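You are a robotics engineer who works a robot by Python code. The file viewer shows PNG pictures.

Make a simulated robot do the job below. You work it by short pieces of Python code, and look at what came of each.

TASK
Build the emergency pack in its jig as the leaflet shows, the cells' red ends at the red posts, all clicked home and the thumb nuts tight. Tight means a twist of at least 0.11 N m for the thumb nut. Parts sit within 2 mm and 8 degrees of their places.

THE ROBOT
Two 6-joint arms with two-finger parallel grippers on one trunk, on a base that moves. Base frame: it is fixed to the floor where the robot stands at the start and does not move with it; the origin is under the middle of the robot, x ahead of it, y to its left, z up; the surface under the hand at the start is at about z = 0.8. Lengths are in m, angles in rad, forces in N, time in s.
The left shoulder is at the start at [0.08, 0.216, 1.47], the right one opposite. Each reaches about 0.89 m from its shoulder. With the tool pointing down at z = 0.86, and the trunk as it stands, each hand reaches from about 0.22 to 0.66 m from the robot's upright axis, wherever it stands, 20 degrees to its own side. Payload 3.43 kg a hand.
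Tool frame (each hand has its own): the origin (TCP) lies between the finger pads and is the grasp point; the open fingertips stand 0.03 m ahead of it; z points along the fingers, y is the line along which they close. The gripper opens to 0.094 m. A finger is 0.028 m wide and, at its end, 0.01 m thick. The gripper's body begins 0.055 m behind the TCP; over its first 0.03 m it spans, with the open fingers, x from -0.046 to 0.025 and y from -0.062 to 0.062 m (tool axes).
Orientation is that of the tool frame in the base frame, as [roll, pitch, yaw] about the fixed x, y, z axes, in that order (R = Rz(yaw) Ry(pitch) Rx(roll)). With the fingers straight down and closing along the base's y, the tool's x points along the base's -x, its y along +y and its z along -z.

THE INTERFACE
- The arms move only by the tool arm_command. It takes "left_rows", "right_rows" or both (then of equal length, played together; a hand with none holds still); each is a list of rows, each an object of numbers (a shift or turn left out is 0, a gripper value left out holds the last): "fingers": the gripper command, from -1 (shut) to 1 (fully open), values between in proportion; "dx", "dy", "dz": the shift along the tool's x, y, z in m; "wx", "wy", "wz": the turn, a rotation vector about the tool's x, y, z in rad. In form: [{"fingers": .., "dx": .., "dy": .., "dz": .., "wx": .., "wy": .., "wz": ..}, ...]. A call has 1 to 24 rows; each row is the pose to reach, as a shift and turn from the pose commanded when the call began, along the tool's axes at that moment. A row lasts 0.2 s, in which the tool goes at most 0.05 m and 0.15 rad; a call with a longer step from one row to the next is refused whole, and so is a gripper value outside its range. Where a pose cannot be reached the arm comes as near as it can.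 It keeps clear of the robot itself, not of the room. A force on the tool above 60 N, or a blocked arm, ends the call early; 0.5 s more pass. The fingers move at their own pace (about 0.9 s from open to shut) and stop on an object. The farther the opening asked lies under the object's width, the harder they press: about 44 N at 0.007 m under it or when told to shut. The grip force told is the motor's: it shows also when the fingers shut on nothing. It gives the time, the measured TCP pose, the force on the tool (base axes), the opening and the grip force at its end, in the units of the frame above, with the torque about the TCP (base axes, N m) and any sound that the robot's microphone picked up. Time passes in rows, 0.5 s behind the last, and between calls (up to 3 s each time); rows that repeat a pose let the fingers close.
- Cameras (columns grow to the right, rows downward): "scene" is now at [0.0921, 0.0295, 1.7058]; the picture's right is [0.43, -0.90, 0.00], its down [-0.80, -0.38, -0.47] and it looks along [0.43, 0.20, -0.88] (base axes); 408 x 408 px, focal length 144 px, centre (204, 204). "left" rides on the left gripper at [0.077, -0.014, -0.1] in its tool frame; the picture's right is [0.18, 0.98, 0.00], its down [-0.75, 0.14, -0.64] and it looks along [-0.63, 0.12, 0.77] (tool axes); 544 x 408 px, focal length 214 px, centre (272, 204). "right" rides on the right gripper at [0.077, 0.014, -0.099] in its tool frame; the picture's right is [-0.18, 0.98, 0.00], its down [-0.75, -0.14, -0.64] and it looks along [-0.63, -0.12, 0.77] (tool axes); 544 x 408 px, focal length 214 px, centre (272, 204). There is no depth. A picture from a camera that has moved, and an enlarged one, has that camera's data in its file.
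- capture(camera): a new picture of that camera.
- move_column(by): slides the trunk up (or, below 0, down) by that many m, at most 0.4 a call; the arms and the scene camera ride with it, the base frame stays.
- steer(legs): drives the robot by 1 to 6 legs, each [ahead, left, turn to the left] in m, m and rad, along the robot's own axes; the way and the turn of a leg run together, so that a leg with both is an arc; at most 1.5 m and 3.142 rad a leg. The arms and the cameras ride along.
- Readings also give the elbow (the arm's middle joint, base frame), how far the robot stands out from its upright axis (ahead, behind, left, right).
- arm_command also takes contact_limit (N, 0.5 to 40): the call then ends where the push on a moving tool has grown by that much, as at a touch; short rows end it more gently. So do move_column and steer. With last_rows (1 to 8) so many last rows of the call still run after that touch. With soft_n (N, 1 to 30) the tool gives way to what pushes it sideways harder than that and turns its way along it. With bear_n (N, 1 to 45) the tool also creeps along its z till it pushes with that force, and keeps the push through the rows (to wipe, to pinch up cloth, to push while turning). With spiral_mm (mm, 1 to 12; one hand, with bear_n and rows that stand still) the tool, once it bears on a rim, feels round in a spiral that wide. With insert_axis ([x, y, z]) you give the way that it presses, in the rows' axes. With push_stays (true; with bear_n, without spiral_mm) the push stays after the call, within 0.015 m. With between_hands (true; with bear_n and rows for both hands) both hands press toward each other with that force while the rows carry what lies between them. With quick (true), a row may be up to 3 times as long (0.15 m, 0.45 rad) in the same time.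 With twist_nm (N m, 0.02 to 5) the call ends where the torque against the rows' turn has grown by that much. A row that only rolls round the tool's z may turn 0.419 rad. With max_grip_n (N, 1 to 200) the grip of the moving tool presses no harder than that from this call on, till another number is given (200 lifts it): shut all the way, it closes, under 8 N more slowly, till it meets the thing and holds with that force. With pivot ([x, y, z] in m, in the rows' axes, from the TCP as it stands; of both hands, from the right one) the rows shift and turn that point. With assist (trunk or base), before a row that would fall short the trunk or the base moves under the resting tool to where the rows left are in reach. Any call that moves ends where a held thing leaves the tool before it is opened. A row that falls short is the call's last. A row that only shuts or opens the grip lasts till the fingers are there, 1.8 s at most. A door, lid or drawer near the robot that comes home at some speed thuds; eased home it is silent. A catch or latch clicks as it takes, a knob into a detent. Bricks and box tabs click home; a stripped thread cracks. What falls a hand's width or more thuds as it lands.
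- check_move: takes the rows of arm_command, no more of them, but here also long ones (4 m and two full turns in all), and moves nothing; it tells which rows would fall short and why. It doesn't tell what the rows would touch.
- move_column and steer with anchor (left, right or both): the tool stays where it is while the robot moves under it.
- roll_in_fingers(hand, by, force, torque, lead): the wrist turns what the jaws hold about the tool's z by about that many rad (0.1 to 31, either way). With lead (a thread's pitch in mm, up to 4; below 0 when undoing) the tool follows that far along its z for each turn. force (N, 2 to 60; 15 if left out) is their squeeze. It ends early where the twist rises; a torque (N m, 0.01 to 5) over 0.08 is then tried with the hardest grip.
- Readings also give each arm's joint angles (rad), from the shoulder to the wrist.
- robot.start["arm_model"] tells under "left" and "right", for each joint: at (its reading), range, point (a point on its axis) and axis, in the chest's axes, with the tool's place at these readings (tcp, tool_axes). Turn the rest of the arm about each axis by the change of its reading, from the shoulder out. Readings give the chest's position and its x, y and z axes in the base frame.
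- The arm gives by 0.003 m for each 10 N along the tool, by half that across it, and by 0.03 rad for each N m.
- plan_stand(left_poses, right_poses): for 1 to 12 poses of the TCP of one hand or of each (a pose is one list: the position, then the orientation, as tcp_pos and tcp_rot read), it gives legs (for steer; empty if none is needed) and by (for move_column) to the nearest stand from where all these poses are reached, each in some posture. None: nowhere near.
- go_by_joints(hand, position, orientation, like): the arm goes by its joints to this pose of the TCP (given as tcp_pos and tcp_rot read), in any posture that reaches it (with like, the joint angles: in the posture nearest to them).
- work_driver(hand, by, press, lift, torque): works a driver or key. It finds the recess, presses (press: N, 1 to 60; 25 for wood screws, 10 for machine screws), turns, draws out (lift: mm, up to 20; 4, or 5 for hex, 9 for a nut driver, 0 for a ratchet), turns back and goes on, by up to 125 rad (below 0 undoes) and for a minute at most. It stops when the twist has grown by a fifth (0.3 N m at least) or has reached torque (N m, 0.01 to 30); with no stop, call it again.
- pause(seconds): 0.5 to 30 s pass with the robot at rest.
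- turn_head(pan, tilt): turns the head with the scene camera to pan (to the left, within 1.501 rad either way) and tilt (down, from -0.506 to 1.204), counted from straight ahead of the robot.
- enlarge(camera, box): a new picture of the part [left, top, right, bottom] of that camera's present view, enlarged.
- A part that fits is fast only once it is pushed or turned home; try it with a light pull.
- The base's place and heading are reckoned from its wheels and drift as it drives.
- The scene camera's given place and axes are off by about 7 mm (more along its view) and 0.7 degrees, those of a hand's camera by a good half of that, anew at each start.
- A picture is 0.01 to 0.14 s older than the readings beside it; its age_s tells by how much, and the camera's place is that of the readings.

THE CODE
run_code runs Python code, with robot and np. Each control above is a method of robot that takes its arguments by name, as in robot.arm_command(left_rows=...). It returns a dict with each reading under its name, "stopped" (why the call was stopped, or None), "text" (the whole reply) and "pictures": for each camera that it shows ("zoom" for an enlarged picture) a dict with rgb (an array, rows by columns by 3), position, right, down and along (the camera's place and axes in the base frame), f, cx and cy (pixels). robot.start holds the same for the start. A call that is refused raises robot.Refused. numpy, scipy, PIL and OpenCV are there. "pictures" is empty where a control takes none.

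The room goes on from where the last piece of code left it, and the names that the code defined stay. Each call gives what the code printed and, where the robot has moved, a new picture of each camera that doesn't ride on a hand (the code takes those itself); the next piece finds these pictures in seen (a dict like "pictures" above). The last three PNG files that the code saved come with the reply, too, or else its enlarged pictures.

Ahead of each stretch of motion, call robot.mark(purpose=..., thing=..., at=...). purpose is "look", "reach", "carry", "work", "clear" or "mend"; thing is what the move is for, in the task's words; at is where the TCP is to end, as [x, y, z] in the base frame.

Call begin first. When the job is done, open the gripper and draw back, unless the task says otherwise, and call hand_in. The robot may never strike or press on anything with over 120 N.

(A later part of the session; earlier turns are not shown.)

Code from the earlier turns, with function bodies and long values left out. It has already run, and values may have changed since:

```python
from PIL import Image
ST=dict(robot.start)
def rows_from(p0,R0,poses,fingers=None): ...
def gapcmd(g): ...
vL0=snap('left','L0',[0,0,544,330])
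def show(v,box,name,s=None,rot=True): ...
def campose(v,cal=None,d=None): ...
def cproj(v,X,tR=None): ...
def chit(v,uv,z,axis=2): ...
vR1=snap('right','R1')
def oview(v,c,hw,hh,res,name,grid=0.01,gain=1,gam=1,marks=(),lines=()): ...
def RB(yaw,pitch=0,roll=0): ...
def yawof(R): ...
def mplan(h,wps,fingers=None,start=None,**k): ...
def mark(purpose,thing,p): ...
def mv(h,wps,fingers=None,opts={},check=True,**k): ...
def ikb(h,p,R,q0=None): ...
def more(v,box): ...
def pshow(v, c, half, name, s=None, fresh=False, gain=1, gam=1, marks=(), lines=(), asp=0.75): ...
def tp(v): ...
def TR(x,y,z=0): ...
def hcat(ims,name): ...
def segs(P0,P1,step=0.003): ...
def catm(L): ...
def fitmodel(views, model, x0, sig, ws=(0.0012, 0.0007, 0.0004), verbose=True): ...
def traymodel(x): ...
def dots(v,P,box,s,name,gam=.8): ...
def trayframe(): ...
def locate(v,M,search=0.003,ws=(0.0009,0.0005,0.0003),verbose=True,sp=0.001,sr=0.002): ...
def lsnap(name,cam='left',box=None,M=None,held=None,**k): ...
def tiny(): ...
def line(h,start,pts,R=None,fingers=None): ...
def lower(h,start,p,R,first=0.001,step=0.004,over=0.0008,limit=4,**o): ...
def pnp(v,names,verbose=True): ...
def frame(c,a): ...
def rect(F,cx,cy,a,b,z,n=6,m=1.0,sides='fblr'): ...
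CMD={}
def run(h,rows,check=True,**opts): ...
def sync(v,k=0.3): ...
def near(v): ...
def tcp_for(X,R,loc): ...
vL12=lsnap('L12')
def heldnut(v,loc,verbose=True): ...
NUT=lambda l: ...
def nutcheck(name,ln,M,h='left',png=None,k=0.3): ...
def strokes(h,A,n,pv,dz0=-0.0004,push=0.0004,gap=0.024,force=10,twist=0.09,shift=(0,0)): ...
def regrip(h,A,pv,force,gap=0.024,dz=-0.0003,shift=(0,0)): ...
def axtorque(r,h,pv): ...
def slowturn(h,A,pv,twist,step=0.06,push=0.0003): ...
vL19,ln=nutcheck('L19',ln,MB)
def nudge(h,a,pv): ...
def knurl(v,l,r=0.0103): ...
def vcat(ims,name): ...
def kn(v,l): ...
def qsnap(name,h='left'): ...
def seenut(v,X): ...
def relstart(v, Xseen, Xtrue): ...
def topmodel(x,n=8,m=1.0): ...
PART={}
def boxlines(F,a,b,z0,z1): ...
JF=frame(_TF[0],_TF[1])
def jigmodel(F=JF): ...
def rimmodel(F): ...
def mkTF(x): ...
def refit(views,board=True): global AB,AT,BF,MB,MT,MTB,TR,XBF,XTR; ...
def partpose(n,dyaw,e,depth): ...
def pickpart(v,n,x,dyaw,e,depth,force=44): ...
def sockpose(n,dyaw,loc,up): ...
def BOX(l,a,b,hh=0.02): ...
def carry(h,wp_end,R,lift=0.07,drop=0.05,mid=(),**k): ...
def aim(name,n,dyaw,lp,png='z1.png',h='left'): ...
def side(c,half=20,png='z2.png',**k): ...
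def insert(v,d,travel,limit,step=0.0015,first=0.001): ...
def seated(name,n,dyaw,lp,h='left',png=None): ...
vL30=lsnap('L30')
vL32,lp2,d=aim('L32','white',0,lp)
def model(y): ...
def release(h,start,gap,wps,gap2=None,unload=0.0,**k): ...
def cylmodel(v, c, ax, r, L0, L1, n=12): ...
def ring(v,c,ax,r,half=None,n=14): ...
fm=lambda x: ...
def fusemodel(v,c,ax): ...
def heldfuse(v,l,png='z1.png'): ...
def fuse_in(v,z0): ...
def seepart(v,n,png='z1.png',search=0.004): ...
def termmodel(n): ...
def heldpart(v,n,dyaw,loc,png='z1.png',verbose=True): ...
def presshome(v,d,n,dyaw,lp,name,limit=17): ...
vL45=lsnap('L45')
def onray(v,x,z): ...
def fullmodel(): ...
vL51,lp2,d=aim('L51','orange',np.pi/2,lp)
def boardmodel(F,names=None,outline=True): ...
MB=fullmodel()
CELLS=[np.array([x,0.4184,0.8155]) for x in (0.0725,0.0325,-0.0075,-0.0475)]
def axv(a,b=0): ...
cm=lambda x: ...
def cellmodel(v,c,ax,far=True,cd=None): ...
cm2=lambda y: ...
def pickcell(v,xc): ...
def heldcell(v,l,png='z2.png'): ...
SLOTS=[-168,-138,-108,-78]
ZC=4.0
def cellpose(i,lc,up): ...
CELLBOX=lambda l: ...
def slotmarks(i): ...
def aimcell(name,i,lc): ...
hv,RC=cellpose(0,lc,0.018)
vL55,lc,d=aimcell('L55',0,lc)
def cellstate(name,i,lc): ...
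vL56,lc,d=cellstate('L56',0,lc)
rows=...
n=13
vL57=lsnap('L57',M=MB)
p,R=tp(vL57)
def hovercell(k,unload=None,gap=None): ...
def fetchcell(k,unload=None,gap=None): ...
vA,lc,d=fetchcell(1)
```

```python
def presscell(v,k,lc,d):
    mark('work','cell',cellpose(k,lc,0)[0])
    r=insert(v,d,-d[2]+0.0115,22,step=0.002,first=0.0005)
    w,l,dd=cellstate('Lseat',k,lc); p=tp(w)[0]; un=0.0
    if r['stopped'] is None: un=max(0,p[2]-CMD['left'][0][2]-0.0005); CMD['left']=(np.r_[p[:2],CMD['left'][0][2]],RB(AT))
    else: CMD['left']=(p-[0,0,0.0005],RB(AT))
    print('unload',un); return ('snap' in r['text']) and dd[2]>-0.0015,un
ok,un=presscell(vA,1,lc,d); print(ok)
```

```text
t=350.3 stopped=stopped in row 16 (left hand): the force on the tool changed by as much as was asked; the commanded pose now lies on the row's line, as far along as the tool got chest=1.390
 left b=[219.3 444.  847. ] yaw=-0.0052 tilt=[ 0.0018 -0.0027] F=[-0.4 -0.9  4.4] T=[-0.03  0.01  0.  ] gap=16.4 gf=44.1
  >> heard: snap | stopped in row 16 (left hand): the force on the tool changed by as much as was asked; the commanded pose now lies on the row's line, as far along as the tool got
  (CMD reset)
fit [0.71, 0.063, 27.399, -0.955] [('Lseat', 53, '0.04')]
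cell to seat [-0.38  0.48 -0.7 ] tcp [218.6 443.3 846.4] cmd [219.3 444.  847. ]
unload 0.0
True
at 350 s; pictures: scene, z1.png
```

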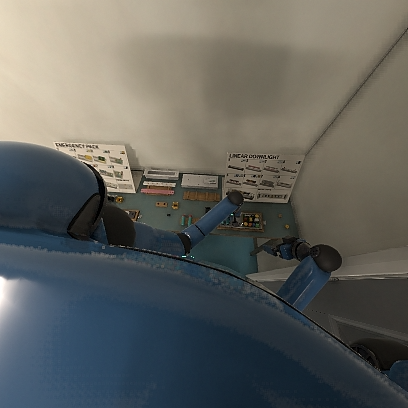

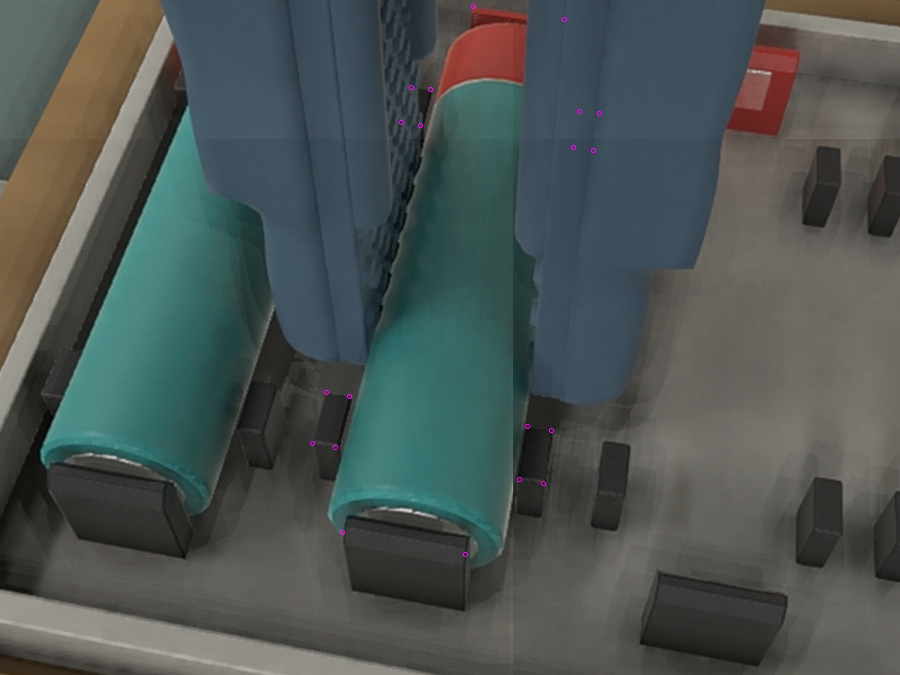

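```python
vA,lc,d=fetchcell(2,un,0.0203)
```

```text
t=353.4 stopped=None chest=1.390
 left b=[ -7.8 418.5 868.7] yaw=-0.0059 tilt=[ 0.0067 -0.0023] F=[ 0.2 -0.2 -0.4] T=[-0.02 -0.02 -0.03] gap=29.2 gf=0.0
fit [-6.732, 416.902, 816.261, -0.233] [('Lcell', 96, '0.04')]
t=354.8 stopped=None chest=1.390
 left b=[ -7.1 417.8 844. ] yaw=-0.0051 tilt=[ 0.0037 -0.0015] F=[0.2 1.  0.5] T=[-0.01 -0.02 -0.01] gap=16.5 gf=43.8
fit [0.497, 0.079, 27.222, -0.701] [('Lheld', 54, '0.04')]
t=357.0 stopped=None chest=1.390
 left b=[248.1 442.3 863.7] yaw=-0.0067 tilt=[ 0.0041 -0.0021] F=[ 0.3  0.3 -0.3] T=[-0.   -0.01 -0.01] gap=16.5 gf=44.0
locate Laim [ 0.8 -0.2 -1.8  4.9 -1.6 -0.2] n 560/610 med 0.09 in.15 0.65 tcp [249.13 442.52 862.27] yaw -0.0069 tilt [0.0057 0.0029]
  actual-cmd [ 0.89 -0.85 -1.2 ] [ 2.9 -5.7 -4. ]
fit [0.431, 0.087, 27.221, -0.829] [('Laim', 53, '0.03')]
cell to seat [ -1.03   0.7  -16.8 ] yaw err -0.0040
at 357 s; pictures: scene, z3.png, z1.png
```

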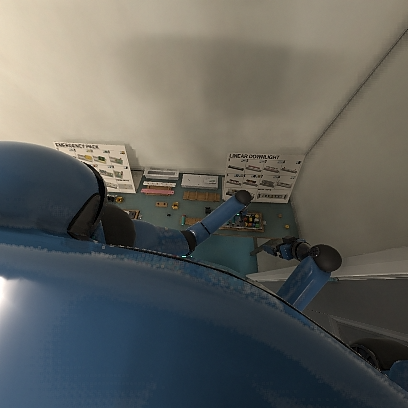

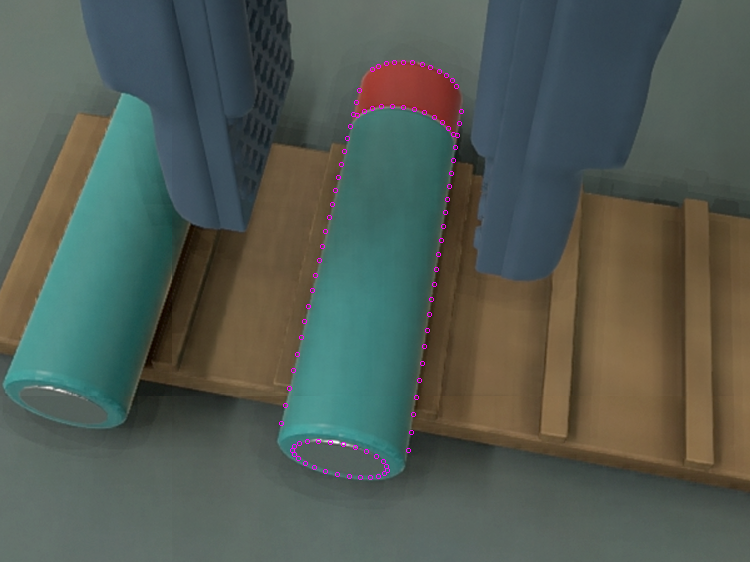

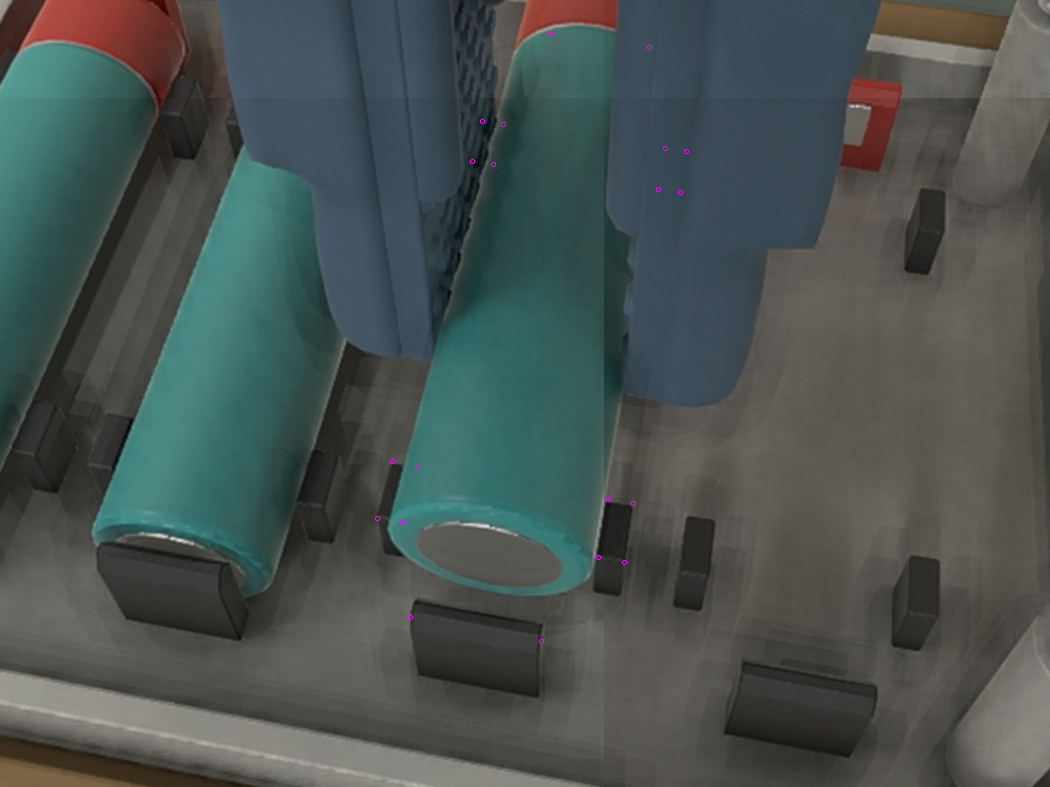

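```python
ok,un=presscell(vA,2,lc,d); print(ok)
Image.open('z1.png').save('z2.png')
if ok: vA,lc,d=fetchcell(3,un,0.0203)
```

```text
t=360.6 stopped=stopped in row 15 (left hand): the force on the tool changed by as much as was asked; the commanded pose now lies on the row's line, as far along as the tool got chest=1.390
 left b=[247.4 443.4 844.4] yaw=-0.0074 tilt=[ 0.0028 -0.0037] F=[-0.4 -2.2  2.3] T=[-0.05 -0.02  0.  ] gap=16.5 gf=43.4
  >> heard: snap | stopped in row 15 (left hand): the force on the tool changed by as much as was asked; the commanded pose now lies on the row's line, as far along as the tool got
  (CMD reset)
fit [0.204, 0.119, 27.288, -0.616] [('Lseat', 52, '0.05')]
cell to seat [ 0.19  0.04 -0.13] tcp [248.  443.  845.7] cmd [247.4 443.4 844.4]
unload 0.0
True
t=363.8 stopped=None chest=1.390
 left b=[-49.7 419.1 869.3] yaw=-0.0040 tilt=[0.0025 0.    ] F=[ 0.6  0.3 -0.4] T=[-0.02 -0.02  0.01] gap=29.4 gf=0.0
fit [-47.93, 416.855, 816.843, -0.2] [('Lcell', 95, '0.04')]
t=365.2 stopped=None chest=1.390
 left b=[-46.6 419.  843.3] yaw=-0.0030 tilt=[ 0.0018 -0.0005] F=[ 1.7 -0.2  0.5] T=[ 0.01 -0.    0.01] gap=16.1 gf=43.9
fit [0.896, 0.124, 28.301, -0.379] [('Lheld', 56, '0.03')]
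t=367.9 stopped=None chest=1.390
 left b=[276.7 444.9 862.7] yaw=-0.0047 tilt=[-0.0002 -0.0015] F=[-0.1  0.   0.3] T=[ 0.03 -0.01  0.  ] gap=16.1 gf=43.5
locate Laim [ 1.2 -1.7  1.4  4.  -2.2 -0.5] n 584/621 med 0.09 in.15 0.70 tcp [278.13 443.62 864.36] yaw -0.0052 tilt [0.002  0.0025]
  actual-cmd [-0.16 -0.06 -0.19] [ 2.5 -2.  -2.3]
fit [1.304, 0.098, 27.872, -0.691] [('Laim', 52, '0.04')]
cell to seat [  0.08   0.4  -18.23] yaw err -0.0023
at 368 s; pictures: scene, z2.png, z3.png, z1.png
```

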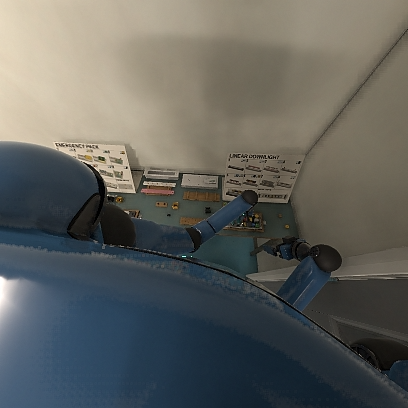

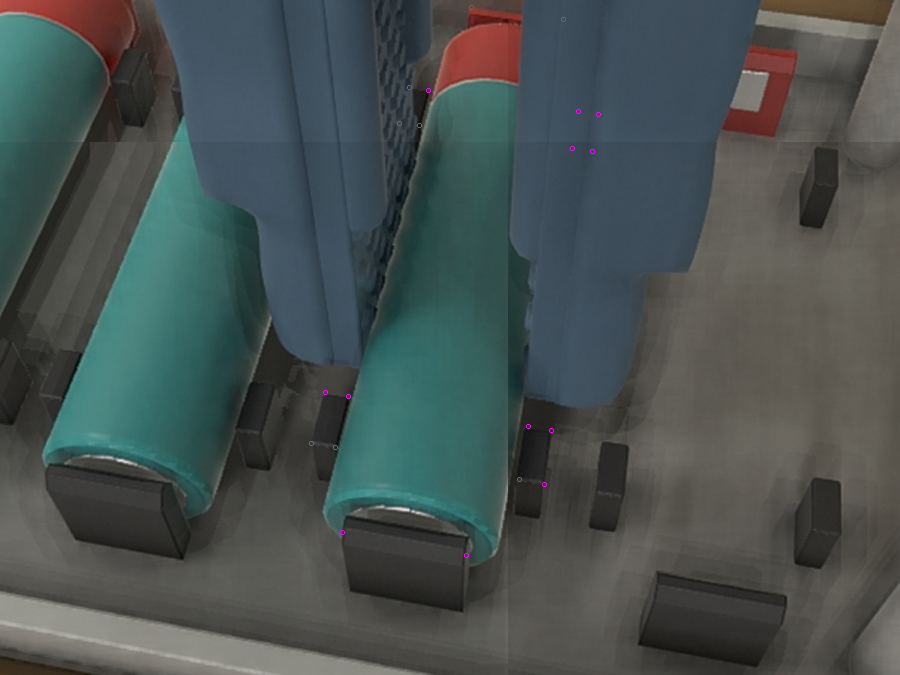

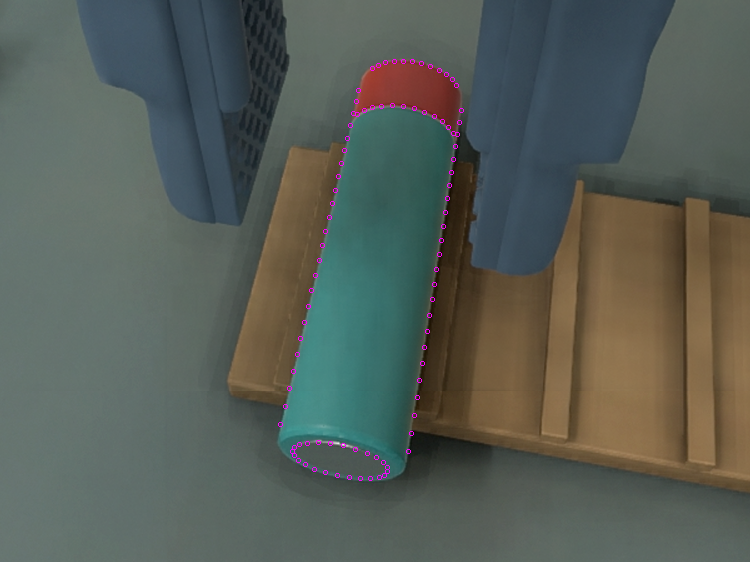

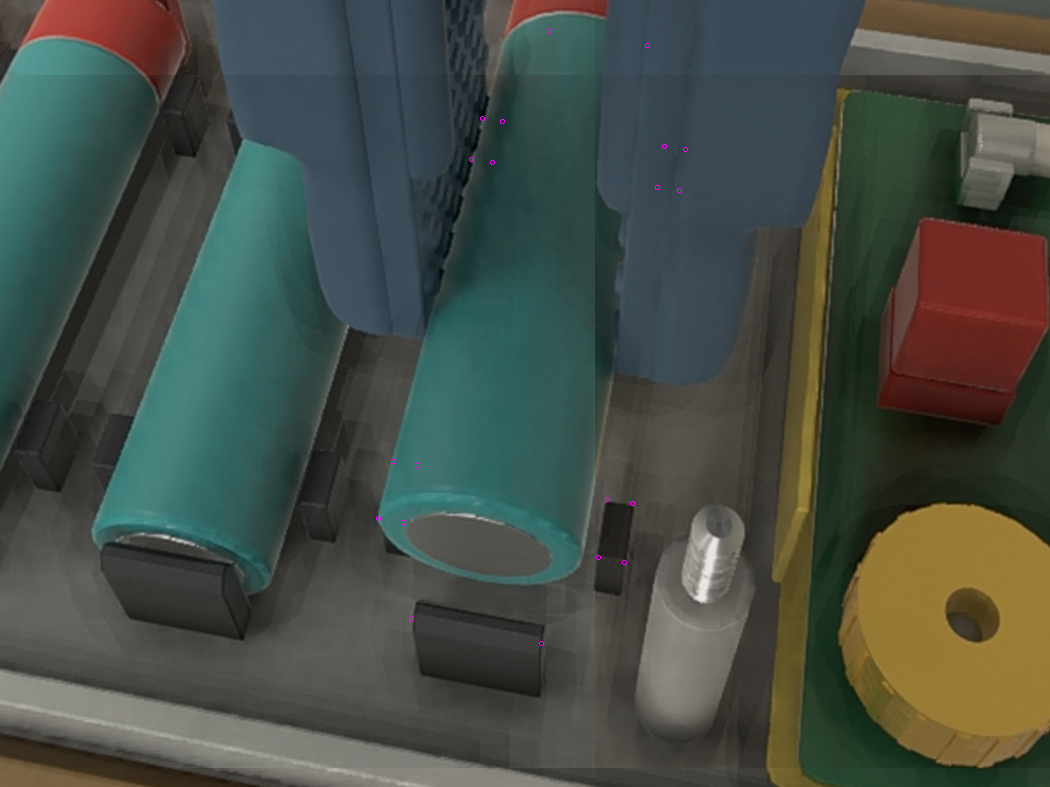

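```python
ok,un=presscell(vA,3,lc,d); print(ok)
G1=np.array([-0.141,0.445,0.815])
ii=[]
for v,h in ((vL30,9),(vL12,14),(vL45,14)):
    ii.append(pshow(v,cproj(v,G1-[0,0,.006]),h*1.6,None,s=200/(h*1.6),gam=.5).img)
hcat(ii,'z2.png')
vRx=lsnap('Rx','right',M=MB)
a=pshow(vRx,cproj(vRx,G1-[0,0,.006]),10,None,s=24,fresh=True,gam=.55).img
b=pshow(vL0,cproj(vL0,G1-[0,0,.006]),14,None,s=17,gam=.55).img
hcat([a,b],'z3.png')
```

```text
t=371.6 stopped=stopped in row 16 (left hand): the force on the tool changed by as much as was asked; the commanded pose now lies on the row's line, as far along as the tool got chest=1.389
 left b=[277.6 444.5 846.9] yaw=-0.0045 tilt=[ 0.0006 -0.0027] F=[ 0.  -1.9  3.3] T=[-0.11  0.02  0.01] gap=16.1 gf=44.4
  >> heard: snap | stopped in row 16 (left hand): the force on the tool changed by as much as was asked; the commanded pose now lies on the row's line, as far along as the tool got
  (CMD reset)
fit [0.897, 0.14, 28.195, -0.632] [('Lseat', 53, '0.05')]
cell to seat [-0.21  0.12 -0.22] tcp [278.5 443.5 846.7] cmd [277.6 444.5 846.9]
unload 0.0
True
locate Rx [ 0.5 -1.2 -1.7  5.7  0.7 -1.4] n 539/562 med 0.18 in.15 0.41 tcp [411.04 263.64 988.63] yaw 0.3997 tilt [-0.1611  0.377 ]
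at 372 s; pictures: scene, z1.png, z2.png, z3.png
```

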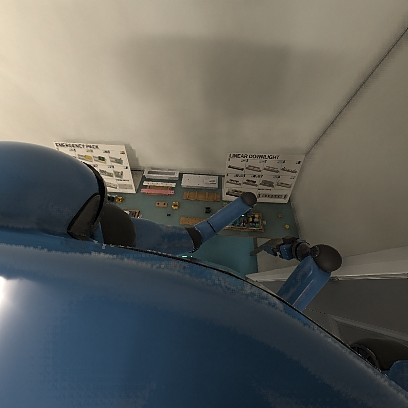

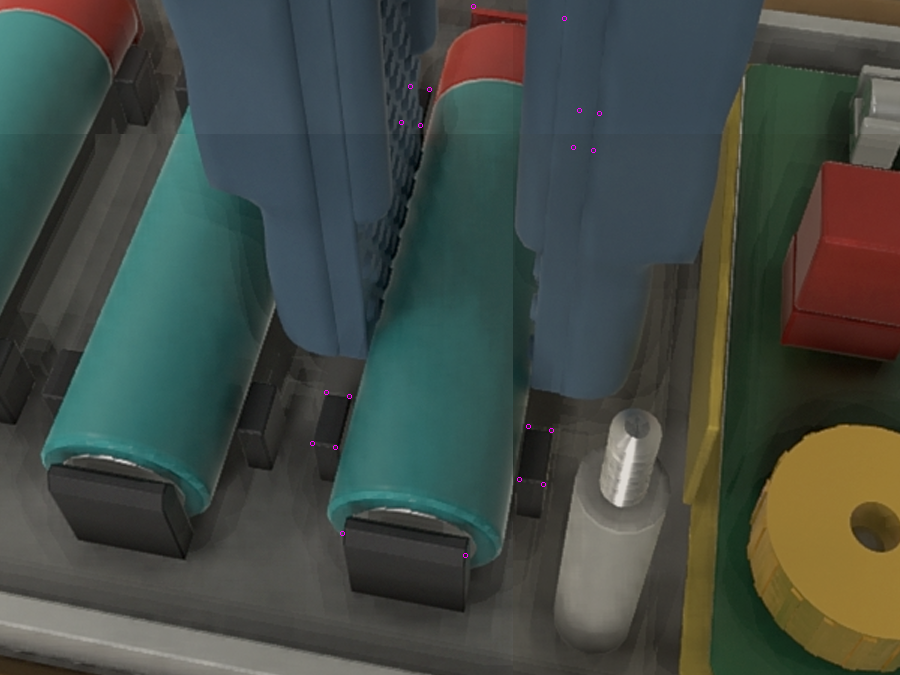

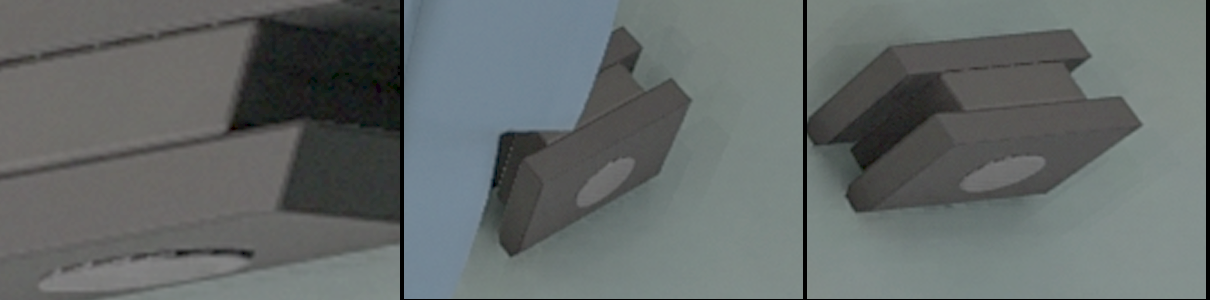

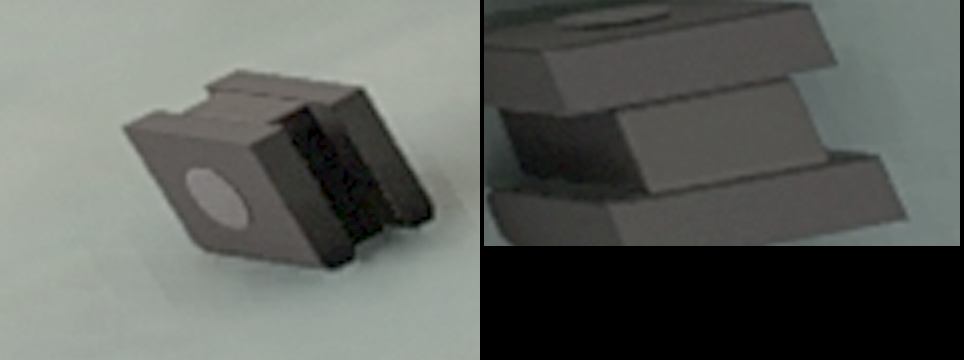

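```python
ii=[oview(v,[-0.142,0.445,0.8153],0.018,0.016,0.00009,None,grid=0.005,gam=.55) for v in (vL30,vL45,vL0)]
hcat(ii,'z1.png')
ii=[oview(v,F(58.7,0,3.85),0.012,0.036,0.0001,None,grid=0.005,gam=.8) for v,F in ((vR1,JF),(vL32,TR),(vL51,TR),(vL19,JF))]
hcat(ii,'z2.png'); print(np.round(JF(58.7,0,3.85)*1000,1),np.round(TR(58.7,0,3.85)*1000,1),[np.round(campose(v)[0]*1000) for v in (vR1,vL32,vL51,vL19)])
_=show(vL0,[405,160,470,215],'z3.png')
```

```text
[414.4 442.3 818.1] [414.9 442.8 818.1] [array([ 205.,  464., 1081.]), array([399., 363., 967.]), array([421., 426., 969.]), array([318., 485., 953.])]
z3.png L0 [405, 160, 470, 215] s=16.364 (1063, 900)
at 372 s; pictures: z1.png, z2.png, z3.png
```

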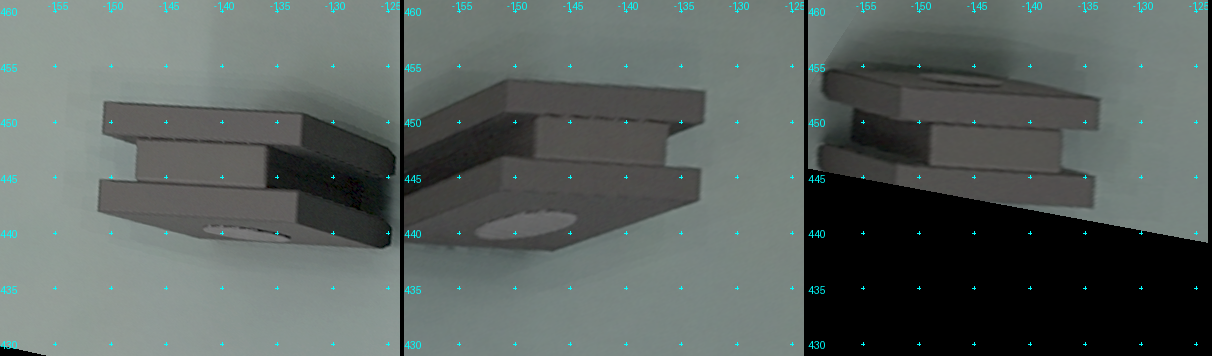

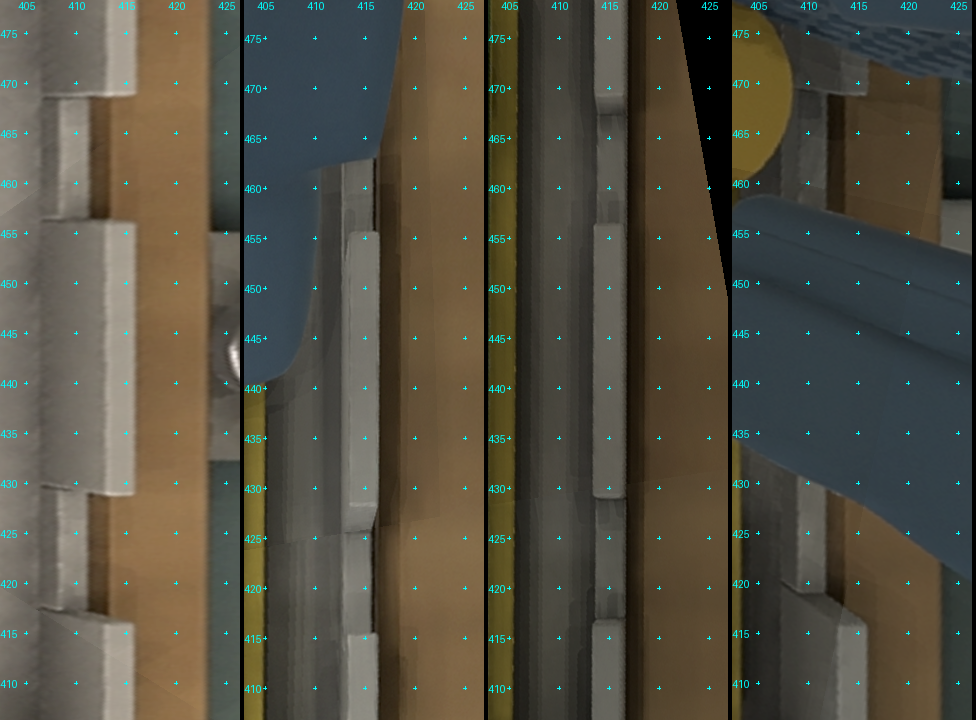

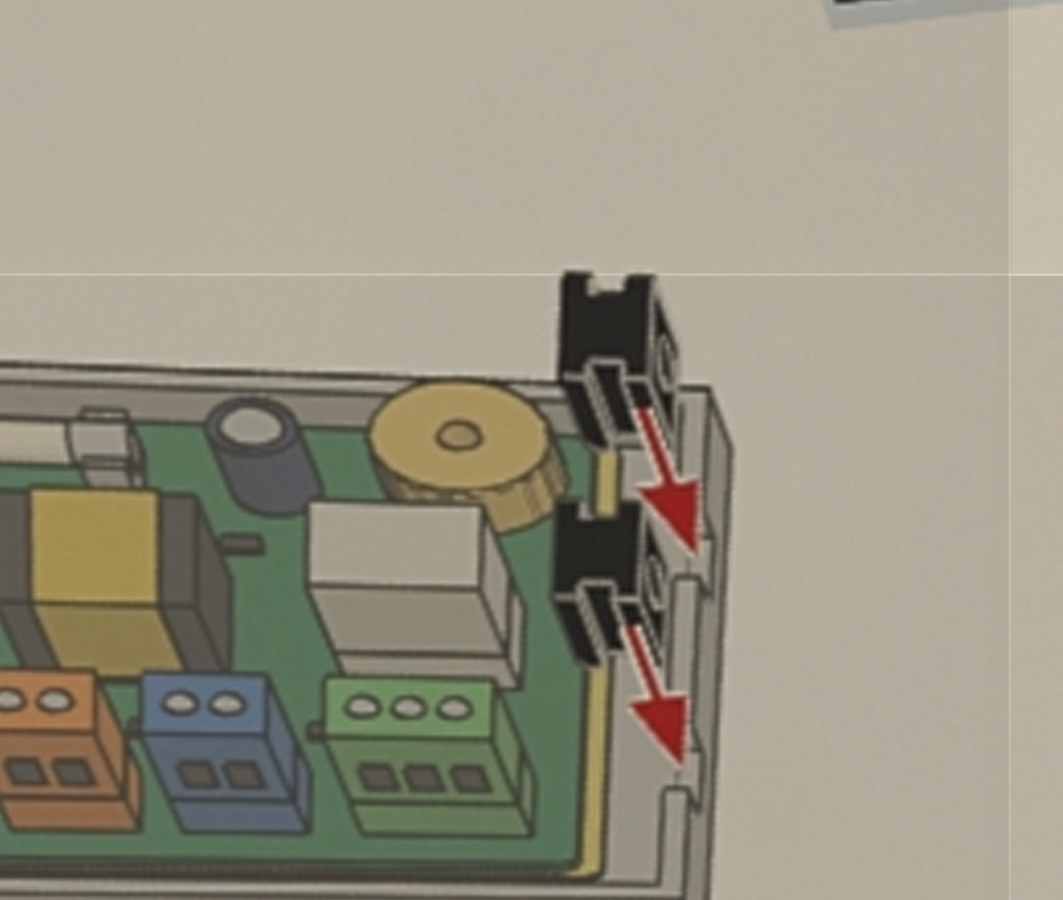

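```python
def grommodel(x,n=6,**k):
    F=frame(np.array(x[:3])/1000,x[3]/100)
    return catm([rect(F,0,3.5,9,1.5,0,n=10,m=.8,sides='b'),rect(F,0,-3.5,9,1.5,0,n=10,m=.8,sides='f'),rect(F,0,3.5,9,1.5,0,n=4,m=.4,sides='lr'),rect(F,0,-3.5,9,1.5,0,n=4,m=.4,sides='lr'),rect(F,0,0,6,2,0,n=4,m=.5,sides='lr')])
PART['grom']=np.r_[fitmodel([vL45,vL0,vL12],grommodel,[-142.4,447.8,815.3,-6],[1,1,1,3],ws=(.0008,.0005,.0003)),9,5]
def test(h,wps):
    rows=rows_from(*CMD[h],[(np.array(p),R) for p,R in wps]); print(robot.check_move(**{h+'_rows':rows})['text'])
RG=RB(AT+np.pi/2)
test('left',[(TR(61.7,20.2,12+24+30),RG),(TR(61.7,20.2,12+24-8),RG)])
print(ikb('left',TR(61.7,20.2,12+24-8),RG)[:2])
gP,RP=partpose('grom',0,-0.003,0.006)
mark('reach','grommet',gP)
p0,R0=CMD['left']
r=release('left',(p0,R0),0.0203,[(np.r_[p0[:2],0.90],R0),(gP+[0.02,0,0.06],RP),(gP+[0,0,0.028],RP)],gap2=0.030,unload=un,blend=0.016,v=0.04)
vL60=lsnap('L60',box=[180,60,360,260])
def seegrom(v,x0,png='z1.png'):
    x0=np.array(x0[:4],float); d=v['d'].copy(); more(v,[227,110,317,178])
    locate(v,grommodel(x0),search=0.004,sr=0.0003,ws=(.0006,.0004),verbose=False); x0[:3]-=(v['d']-d)[:3]*1000; v['d']=d
    x=fitmodel([v],grommodel,x0,[1,1,1,3],ws=(.0005,.0003))
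    pshow(v,cproj(v,x[:3]/1000),36,png,s=11,marks=grommodel(x)[0],gam=.55); return x
x=seegrom(vL60,PART['grom'])
```

```text
fit [-143.858, 447.716, 816.952, -5.997] [('L45', 44, '0.07'), ('L0', 30, '0.03'), ('L12', 7, '0.03')]
every row is in reach
(array([-6.45976729e-01,  8.53725397e-01,  0.00000000e+00,  4.07087455e-01,
        2.94765100e-04, -1.26097175e+00,  2.58018169e+00]), np.float64(1.438726055281216e-09))
t=375.2 stopped=None chest=1.390
 left b=[-143.5  448.2  867.8] yaw=-0.0650 tilt=[0.0046 0.0028] F=[ 0.2  0.  -0.9] T=[ 0.05 -0.04  0.02] gap=30.4 gf=0.0
fit [-141.133, 447.981, 816.005, -5.527] [('L60', 44, '0.01')]
at 375 s; pictures: scene, z1.png
```

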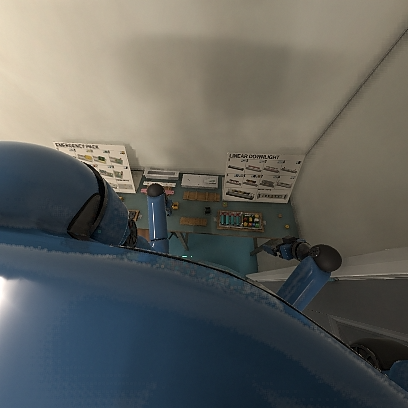

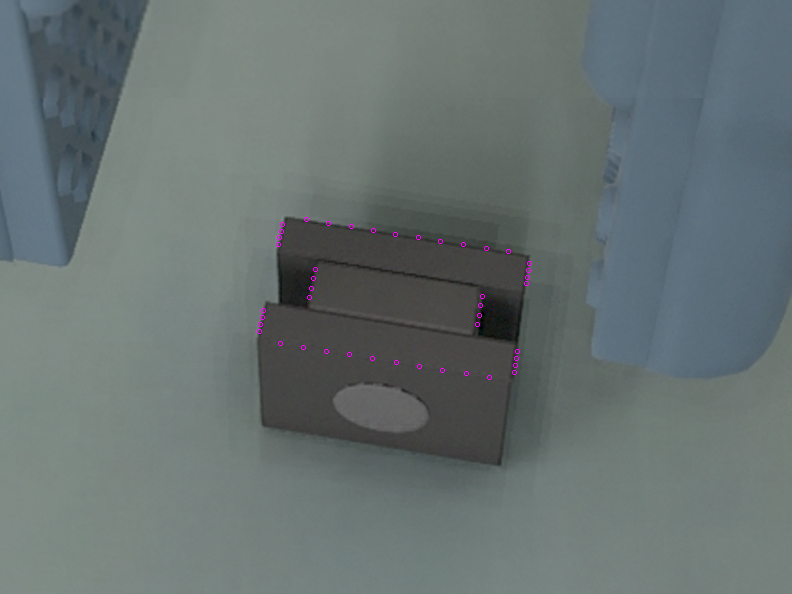

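```python
F=frame(x[:3]/1000,x[3]/100)
def facemodel(y): return catm([segs(F(-8,-5,y[0]),F(8,-5,y[0]),.0016),ring(vL60,F(0,-5.2,y[1]),F(0,1,0)*1000-F(0,0,0)*1000,y[2]/1000,None,24)])
print(fitmodel([vL60],facemodel,[-14.5,-7.5,3.5],[2,2,.5],ws=(.001,.0005,.0003)))
PART['grom'][2]=816.2
r=pickpart(vL60,'grom',x,0,-0.003,0.006,force=30)
def heldgrom(v,loc,png='z3.png'):
    p,R=tp(v); m=v.pop('mask',None)
    def model(y):
        F=lambda u,w,z=0:p+R@(np.array(y[:3])+[-w,-u,-z])/1000
        ax=R[:,0]
        return catm([rect(F,0,3.5,6,1.5,0,n=10,m=.8,sides='b'),rect(F,0,-3.5,6,1.5,0,n=10,m=.8,sides='b'),ring(v,F(0,-5.2,GD[1]),ax,GD[2]/1000,None,24),rect(F,0,-3.5,9,1.5,GD[0],n=10,m=1,sides='f'),
                     (np.array([F(s*9,-5,z) for s in(-1,1) for z in np.linspace(-8,-13,5)]),np.tile(R[:,2],(10,1)))])
    y=fitmodel([v],model,np.array(loc)*1000,[1,.3,.6],ws=(.0009,.0005,.0003))
    if m is not None: v['mask']=m
    if png: pshow(v,cproj(v,p+R@(y/1000+[0,0,.004])),36,png,s=10,marks=model(y)[0],gam=.55)
    return y/1000
GD=fitmodel([vL60],facemodel,[-14.5,-7.5,3.5],[2,2,.5],ws=(.001,.0005,.0003),verbose=False)
vL61=qsnap('L61'); lg=heldgrom(vL61,[-.003,.00015,.024])
```

```text
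fit [-13.595, -7.054, 3.507] [('L60', 34, '0.02')]
[-13.59540929  -7.05411081   3.50716143]
t=377.4 stopped=None chest=1.390
 left b=[-142.7  445.9  838.7] yaw=-0.0539 tilt=[0.0021 0.0006] F=[-0.3 -0.5 -0.8] T=[-0.03 -0.02  0.  ] gap=17.4 gf=22.9
fit [-2.644, 0.17, 23.744] [('L61', 63, '0.02')]
at 377 s; pictures: scene, z3.png
```

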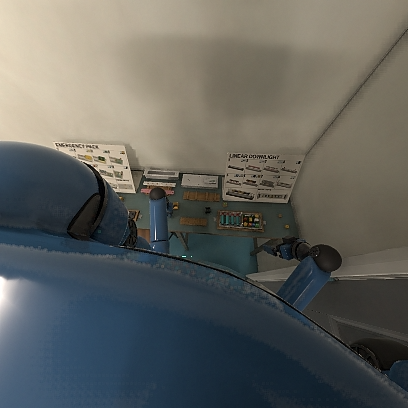

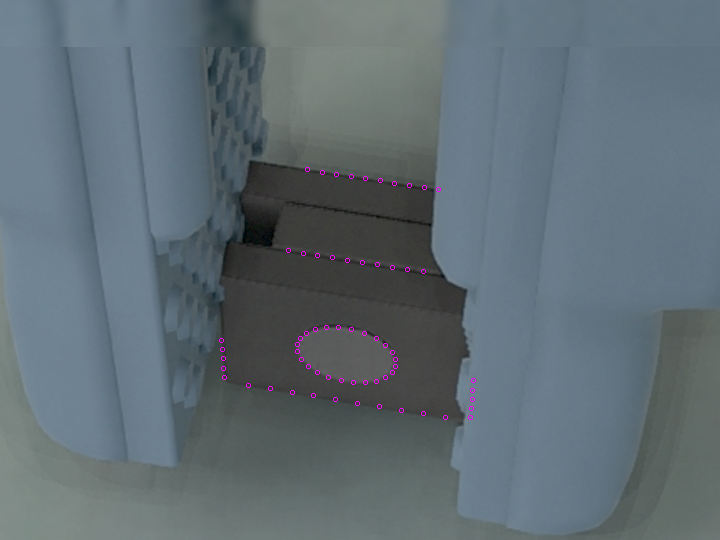

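```python
import inspect
print(GD, TR(58.7,20.2,0),TR(58.7,-19.8,0), 'RG' in globals())
v=lsnap('L62'); y=heldgrom(v,lg); print(y*1000)
Image.fromarray(v['full']['rgb'][::-1,::-1]).resize((1088,816),Image.LANCZOS).save('z1.png')
```

```text
[-13.59540929  -7.05411081   3.50716143] [0.41492215 0.463036   0.81424926] [0.41480648 0.42303616 0.81424926] True
fit [-2.381, 0.12, 23.34] [('L62', 63, '0.03')]
[-2.38140043  0.12028496 23.34001681]
at 377 s; pictures: z3.png, z1.png
```

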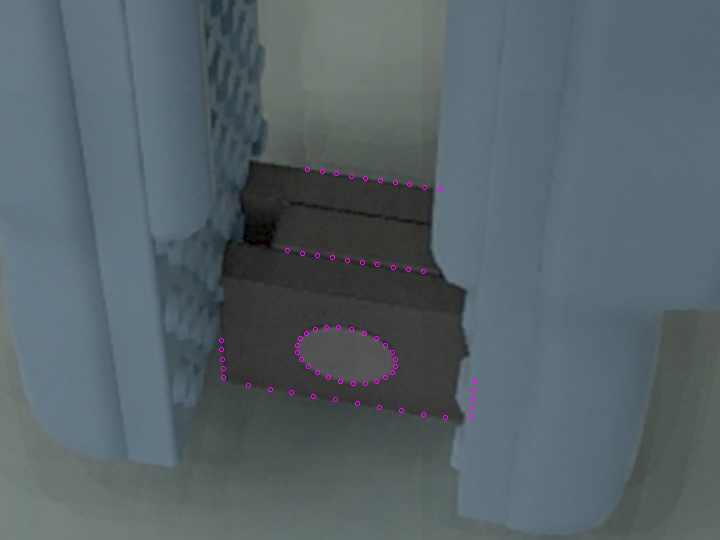

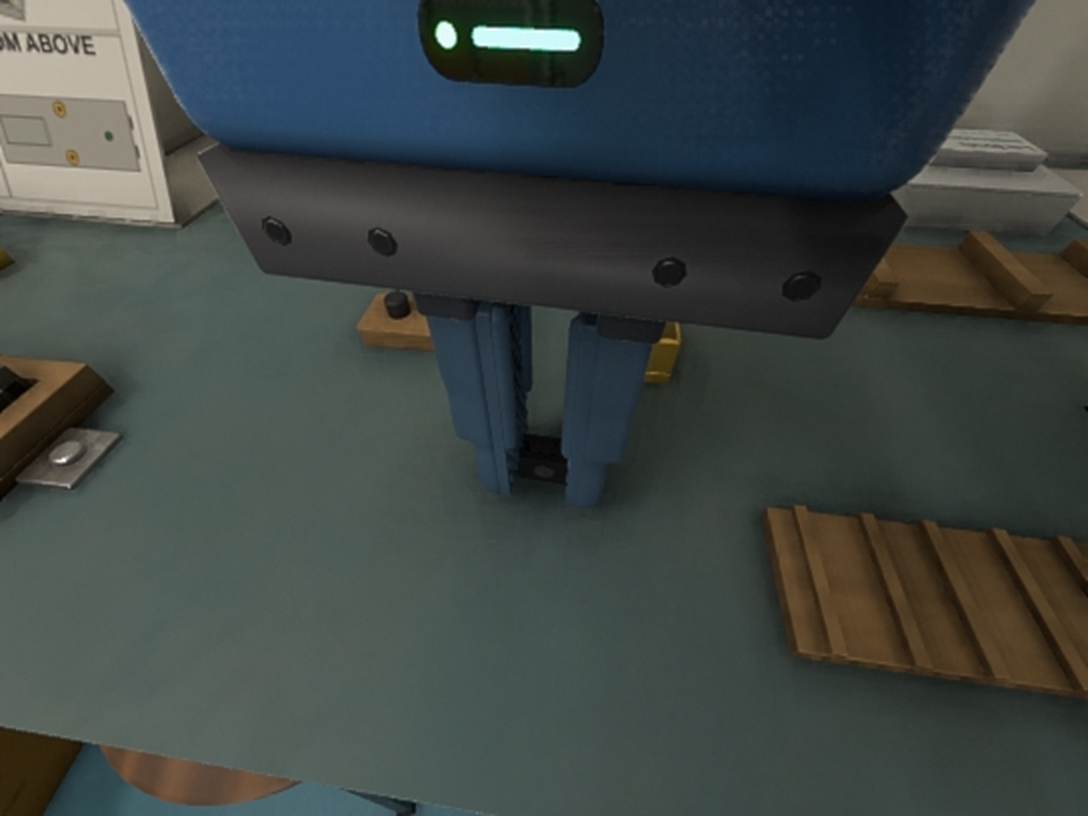

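```python
lg=y.copy()
RG=RB(AT+np.pi/2)
hv=tcp_for(TR(58.7,20.2,3.85+5+14.5),RG,lg); print(hv)
mark('carry','black grommet',tcp_for(TR(58.7,20.2,12),RG,lg))
r=carry('left',hv,RG,lift=0.075)
hg=[lg+np.array([a,b,c])/1000 for a in(-6,6) for b in(-10,10) for c in(0,15)]
vL63=v=lsnap('L63',M=MB,held=hg); sync(v)
lg=heldgrom(v,lg)
p,R=tp(v); print('grommet top',(p+R@lg-TR(58.7,20.2,0))*1000,'yaw',yawof(R)-AT-np.pi/2)
pshow(v,cproj(v,TR(58.7,15,5)),70,'z1.png',fresh=True,gam=.7,marks=rimmodel(TR)[0])
vr,f=side(TR(58.7,10,10),half=25)
```

```text
[0.41730389 0.46314939 0.86093928]
t=381.4 stopped=None chest=1.390
 left b=[416.2 464.5 860.6] yaw=1.5633 tilt=[0.004  0.0012] F=[ 1.  -0.5  0. ] T=[0.03 0.01 0.03] gap=17.4 gf=23.8
locate L63 [ 2.4 -0.7  0.1 -1.2 -0.3 -1.5] n 70/91 med 0.07 in.15 0.60 tcp [418.54 463.8  860.72] yaw 1.5618 tilt [ 0.0042 -0.    ]
  actual-cmd [ 1.23  0.65 -0.22] [-0.  -4.2 -6.1]
fit [-2.608, 0.107, 23.651] [('L63', 62, '0.04')]
grommet top [ 1.10828617  0.67915309 22.80925359] yaw -0.006078337715609283
at 381 s; pictures: scene, z3.png, z1.png, z2.png
```

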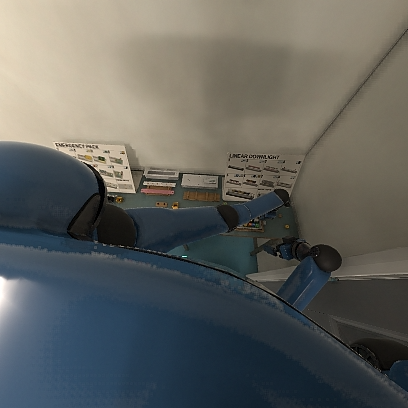

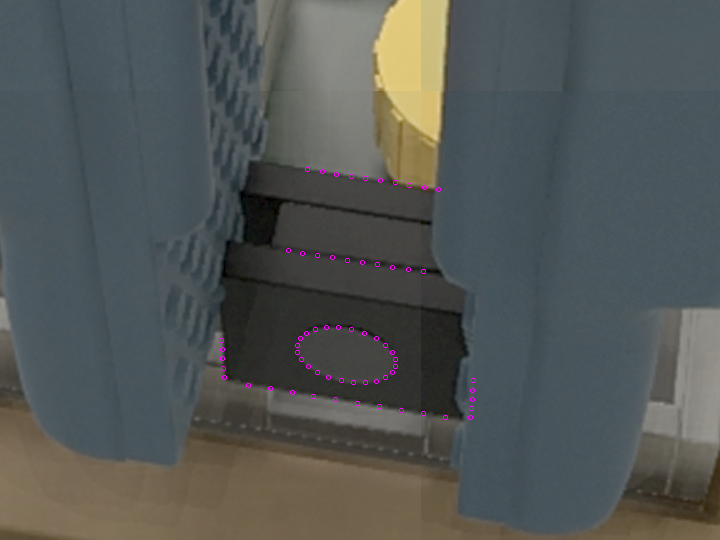

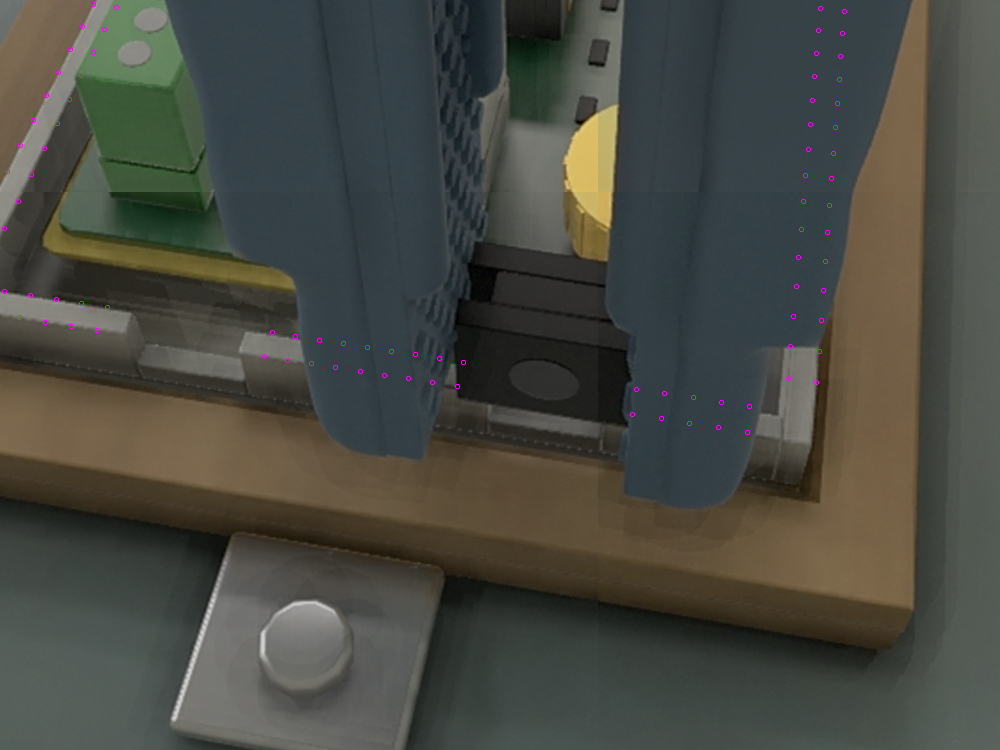

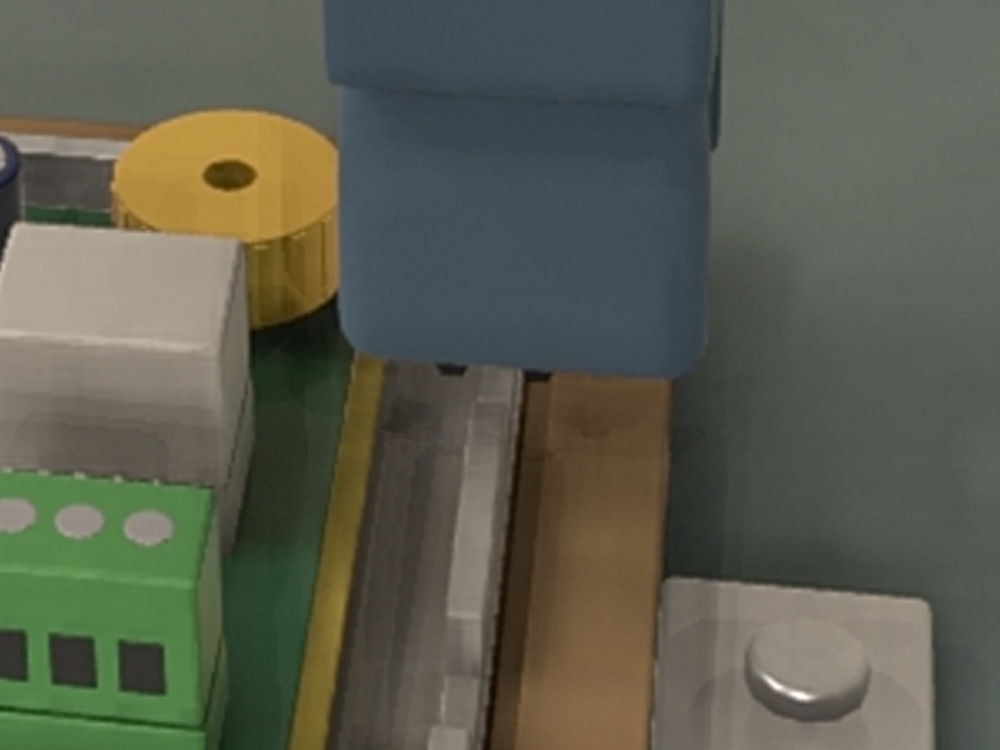

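```python
locate(vr,MB)
p,R=tp(vL63); G=p+R@lg
print('cam',campose(vr)[0]*1000)
T0=TR(0,0,0)
for nm,px in(('inner',(452,374)),('outer',(538,380))):
    # ray through px, intersect plane y=G_y-7
    uv=f(*px); a=chit(vr,uv,G[2]-0.0145); print(nm,(a-T0)*1000)
for px in((478,402),(508,402),(449,612),(483,614)):
    print('wall',(chit(vr,f(*px),TR(0,0,3.85)[2])-T0)*1000)
for px in((230,175),(342,190),(112,180)):
    print('nut',(chit(vr,f(*px),TR(0,0,12)[2])-T0)*1000)
print((G-T0)*1000)
marks=[TR(x,y,z) for x in(57.2,60.2) for y in(13.9,26.5,-13.5,-26.1) for z in(3.85,-2.15)]
f1=pshow(vL63,cproj(vL63,TR(58.7,3,0)),45,'z1.png',fresh=True,gam=.7,marks=marks)
```

```text
locate Rx [ 0.6  0.8 -1.4 -0.2 -0.4 -0.9] n 551/562 med 0.18 in.15 0.44 tcp [410.57 265.94 988.66] yaw 0.3988 tilt [-0.16    0.3716]
cam [ 434.88431682  162.45107745 1047.00409513]
inner [55.72344507 10.58836815  8.30925359]
outer [62.75904705 10.65721661  8.30925359]
wall [57.69424021 12.85748284  3.85      ]
wall [60.15775409 13.16729461  3.85      ]
wall [ 57.33541383 -13.75372123   3.85      ]
wall [ 59.96648092 -13.63468089   3.85      ]
nut [34.77100342 31.63329681 12.        ]
nut [44.70829971 30.4904172  12.        ]
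nut [24.57204132 29.70287673 12.        ]
[59.86645328 20.70932527 22.80925359]
at 381 s; pictures: z1.png
```

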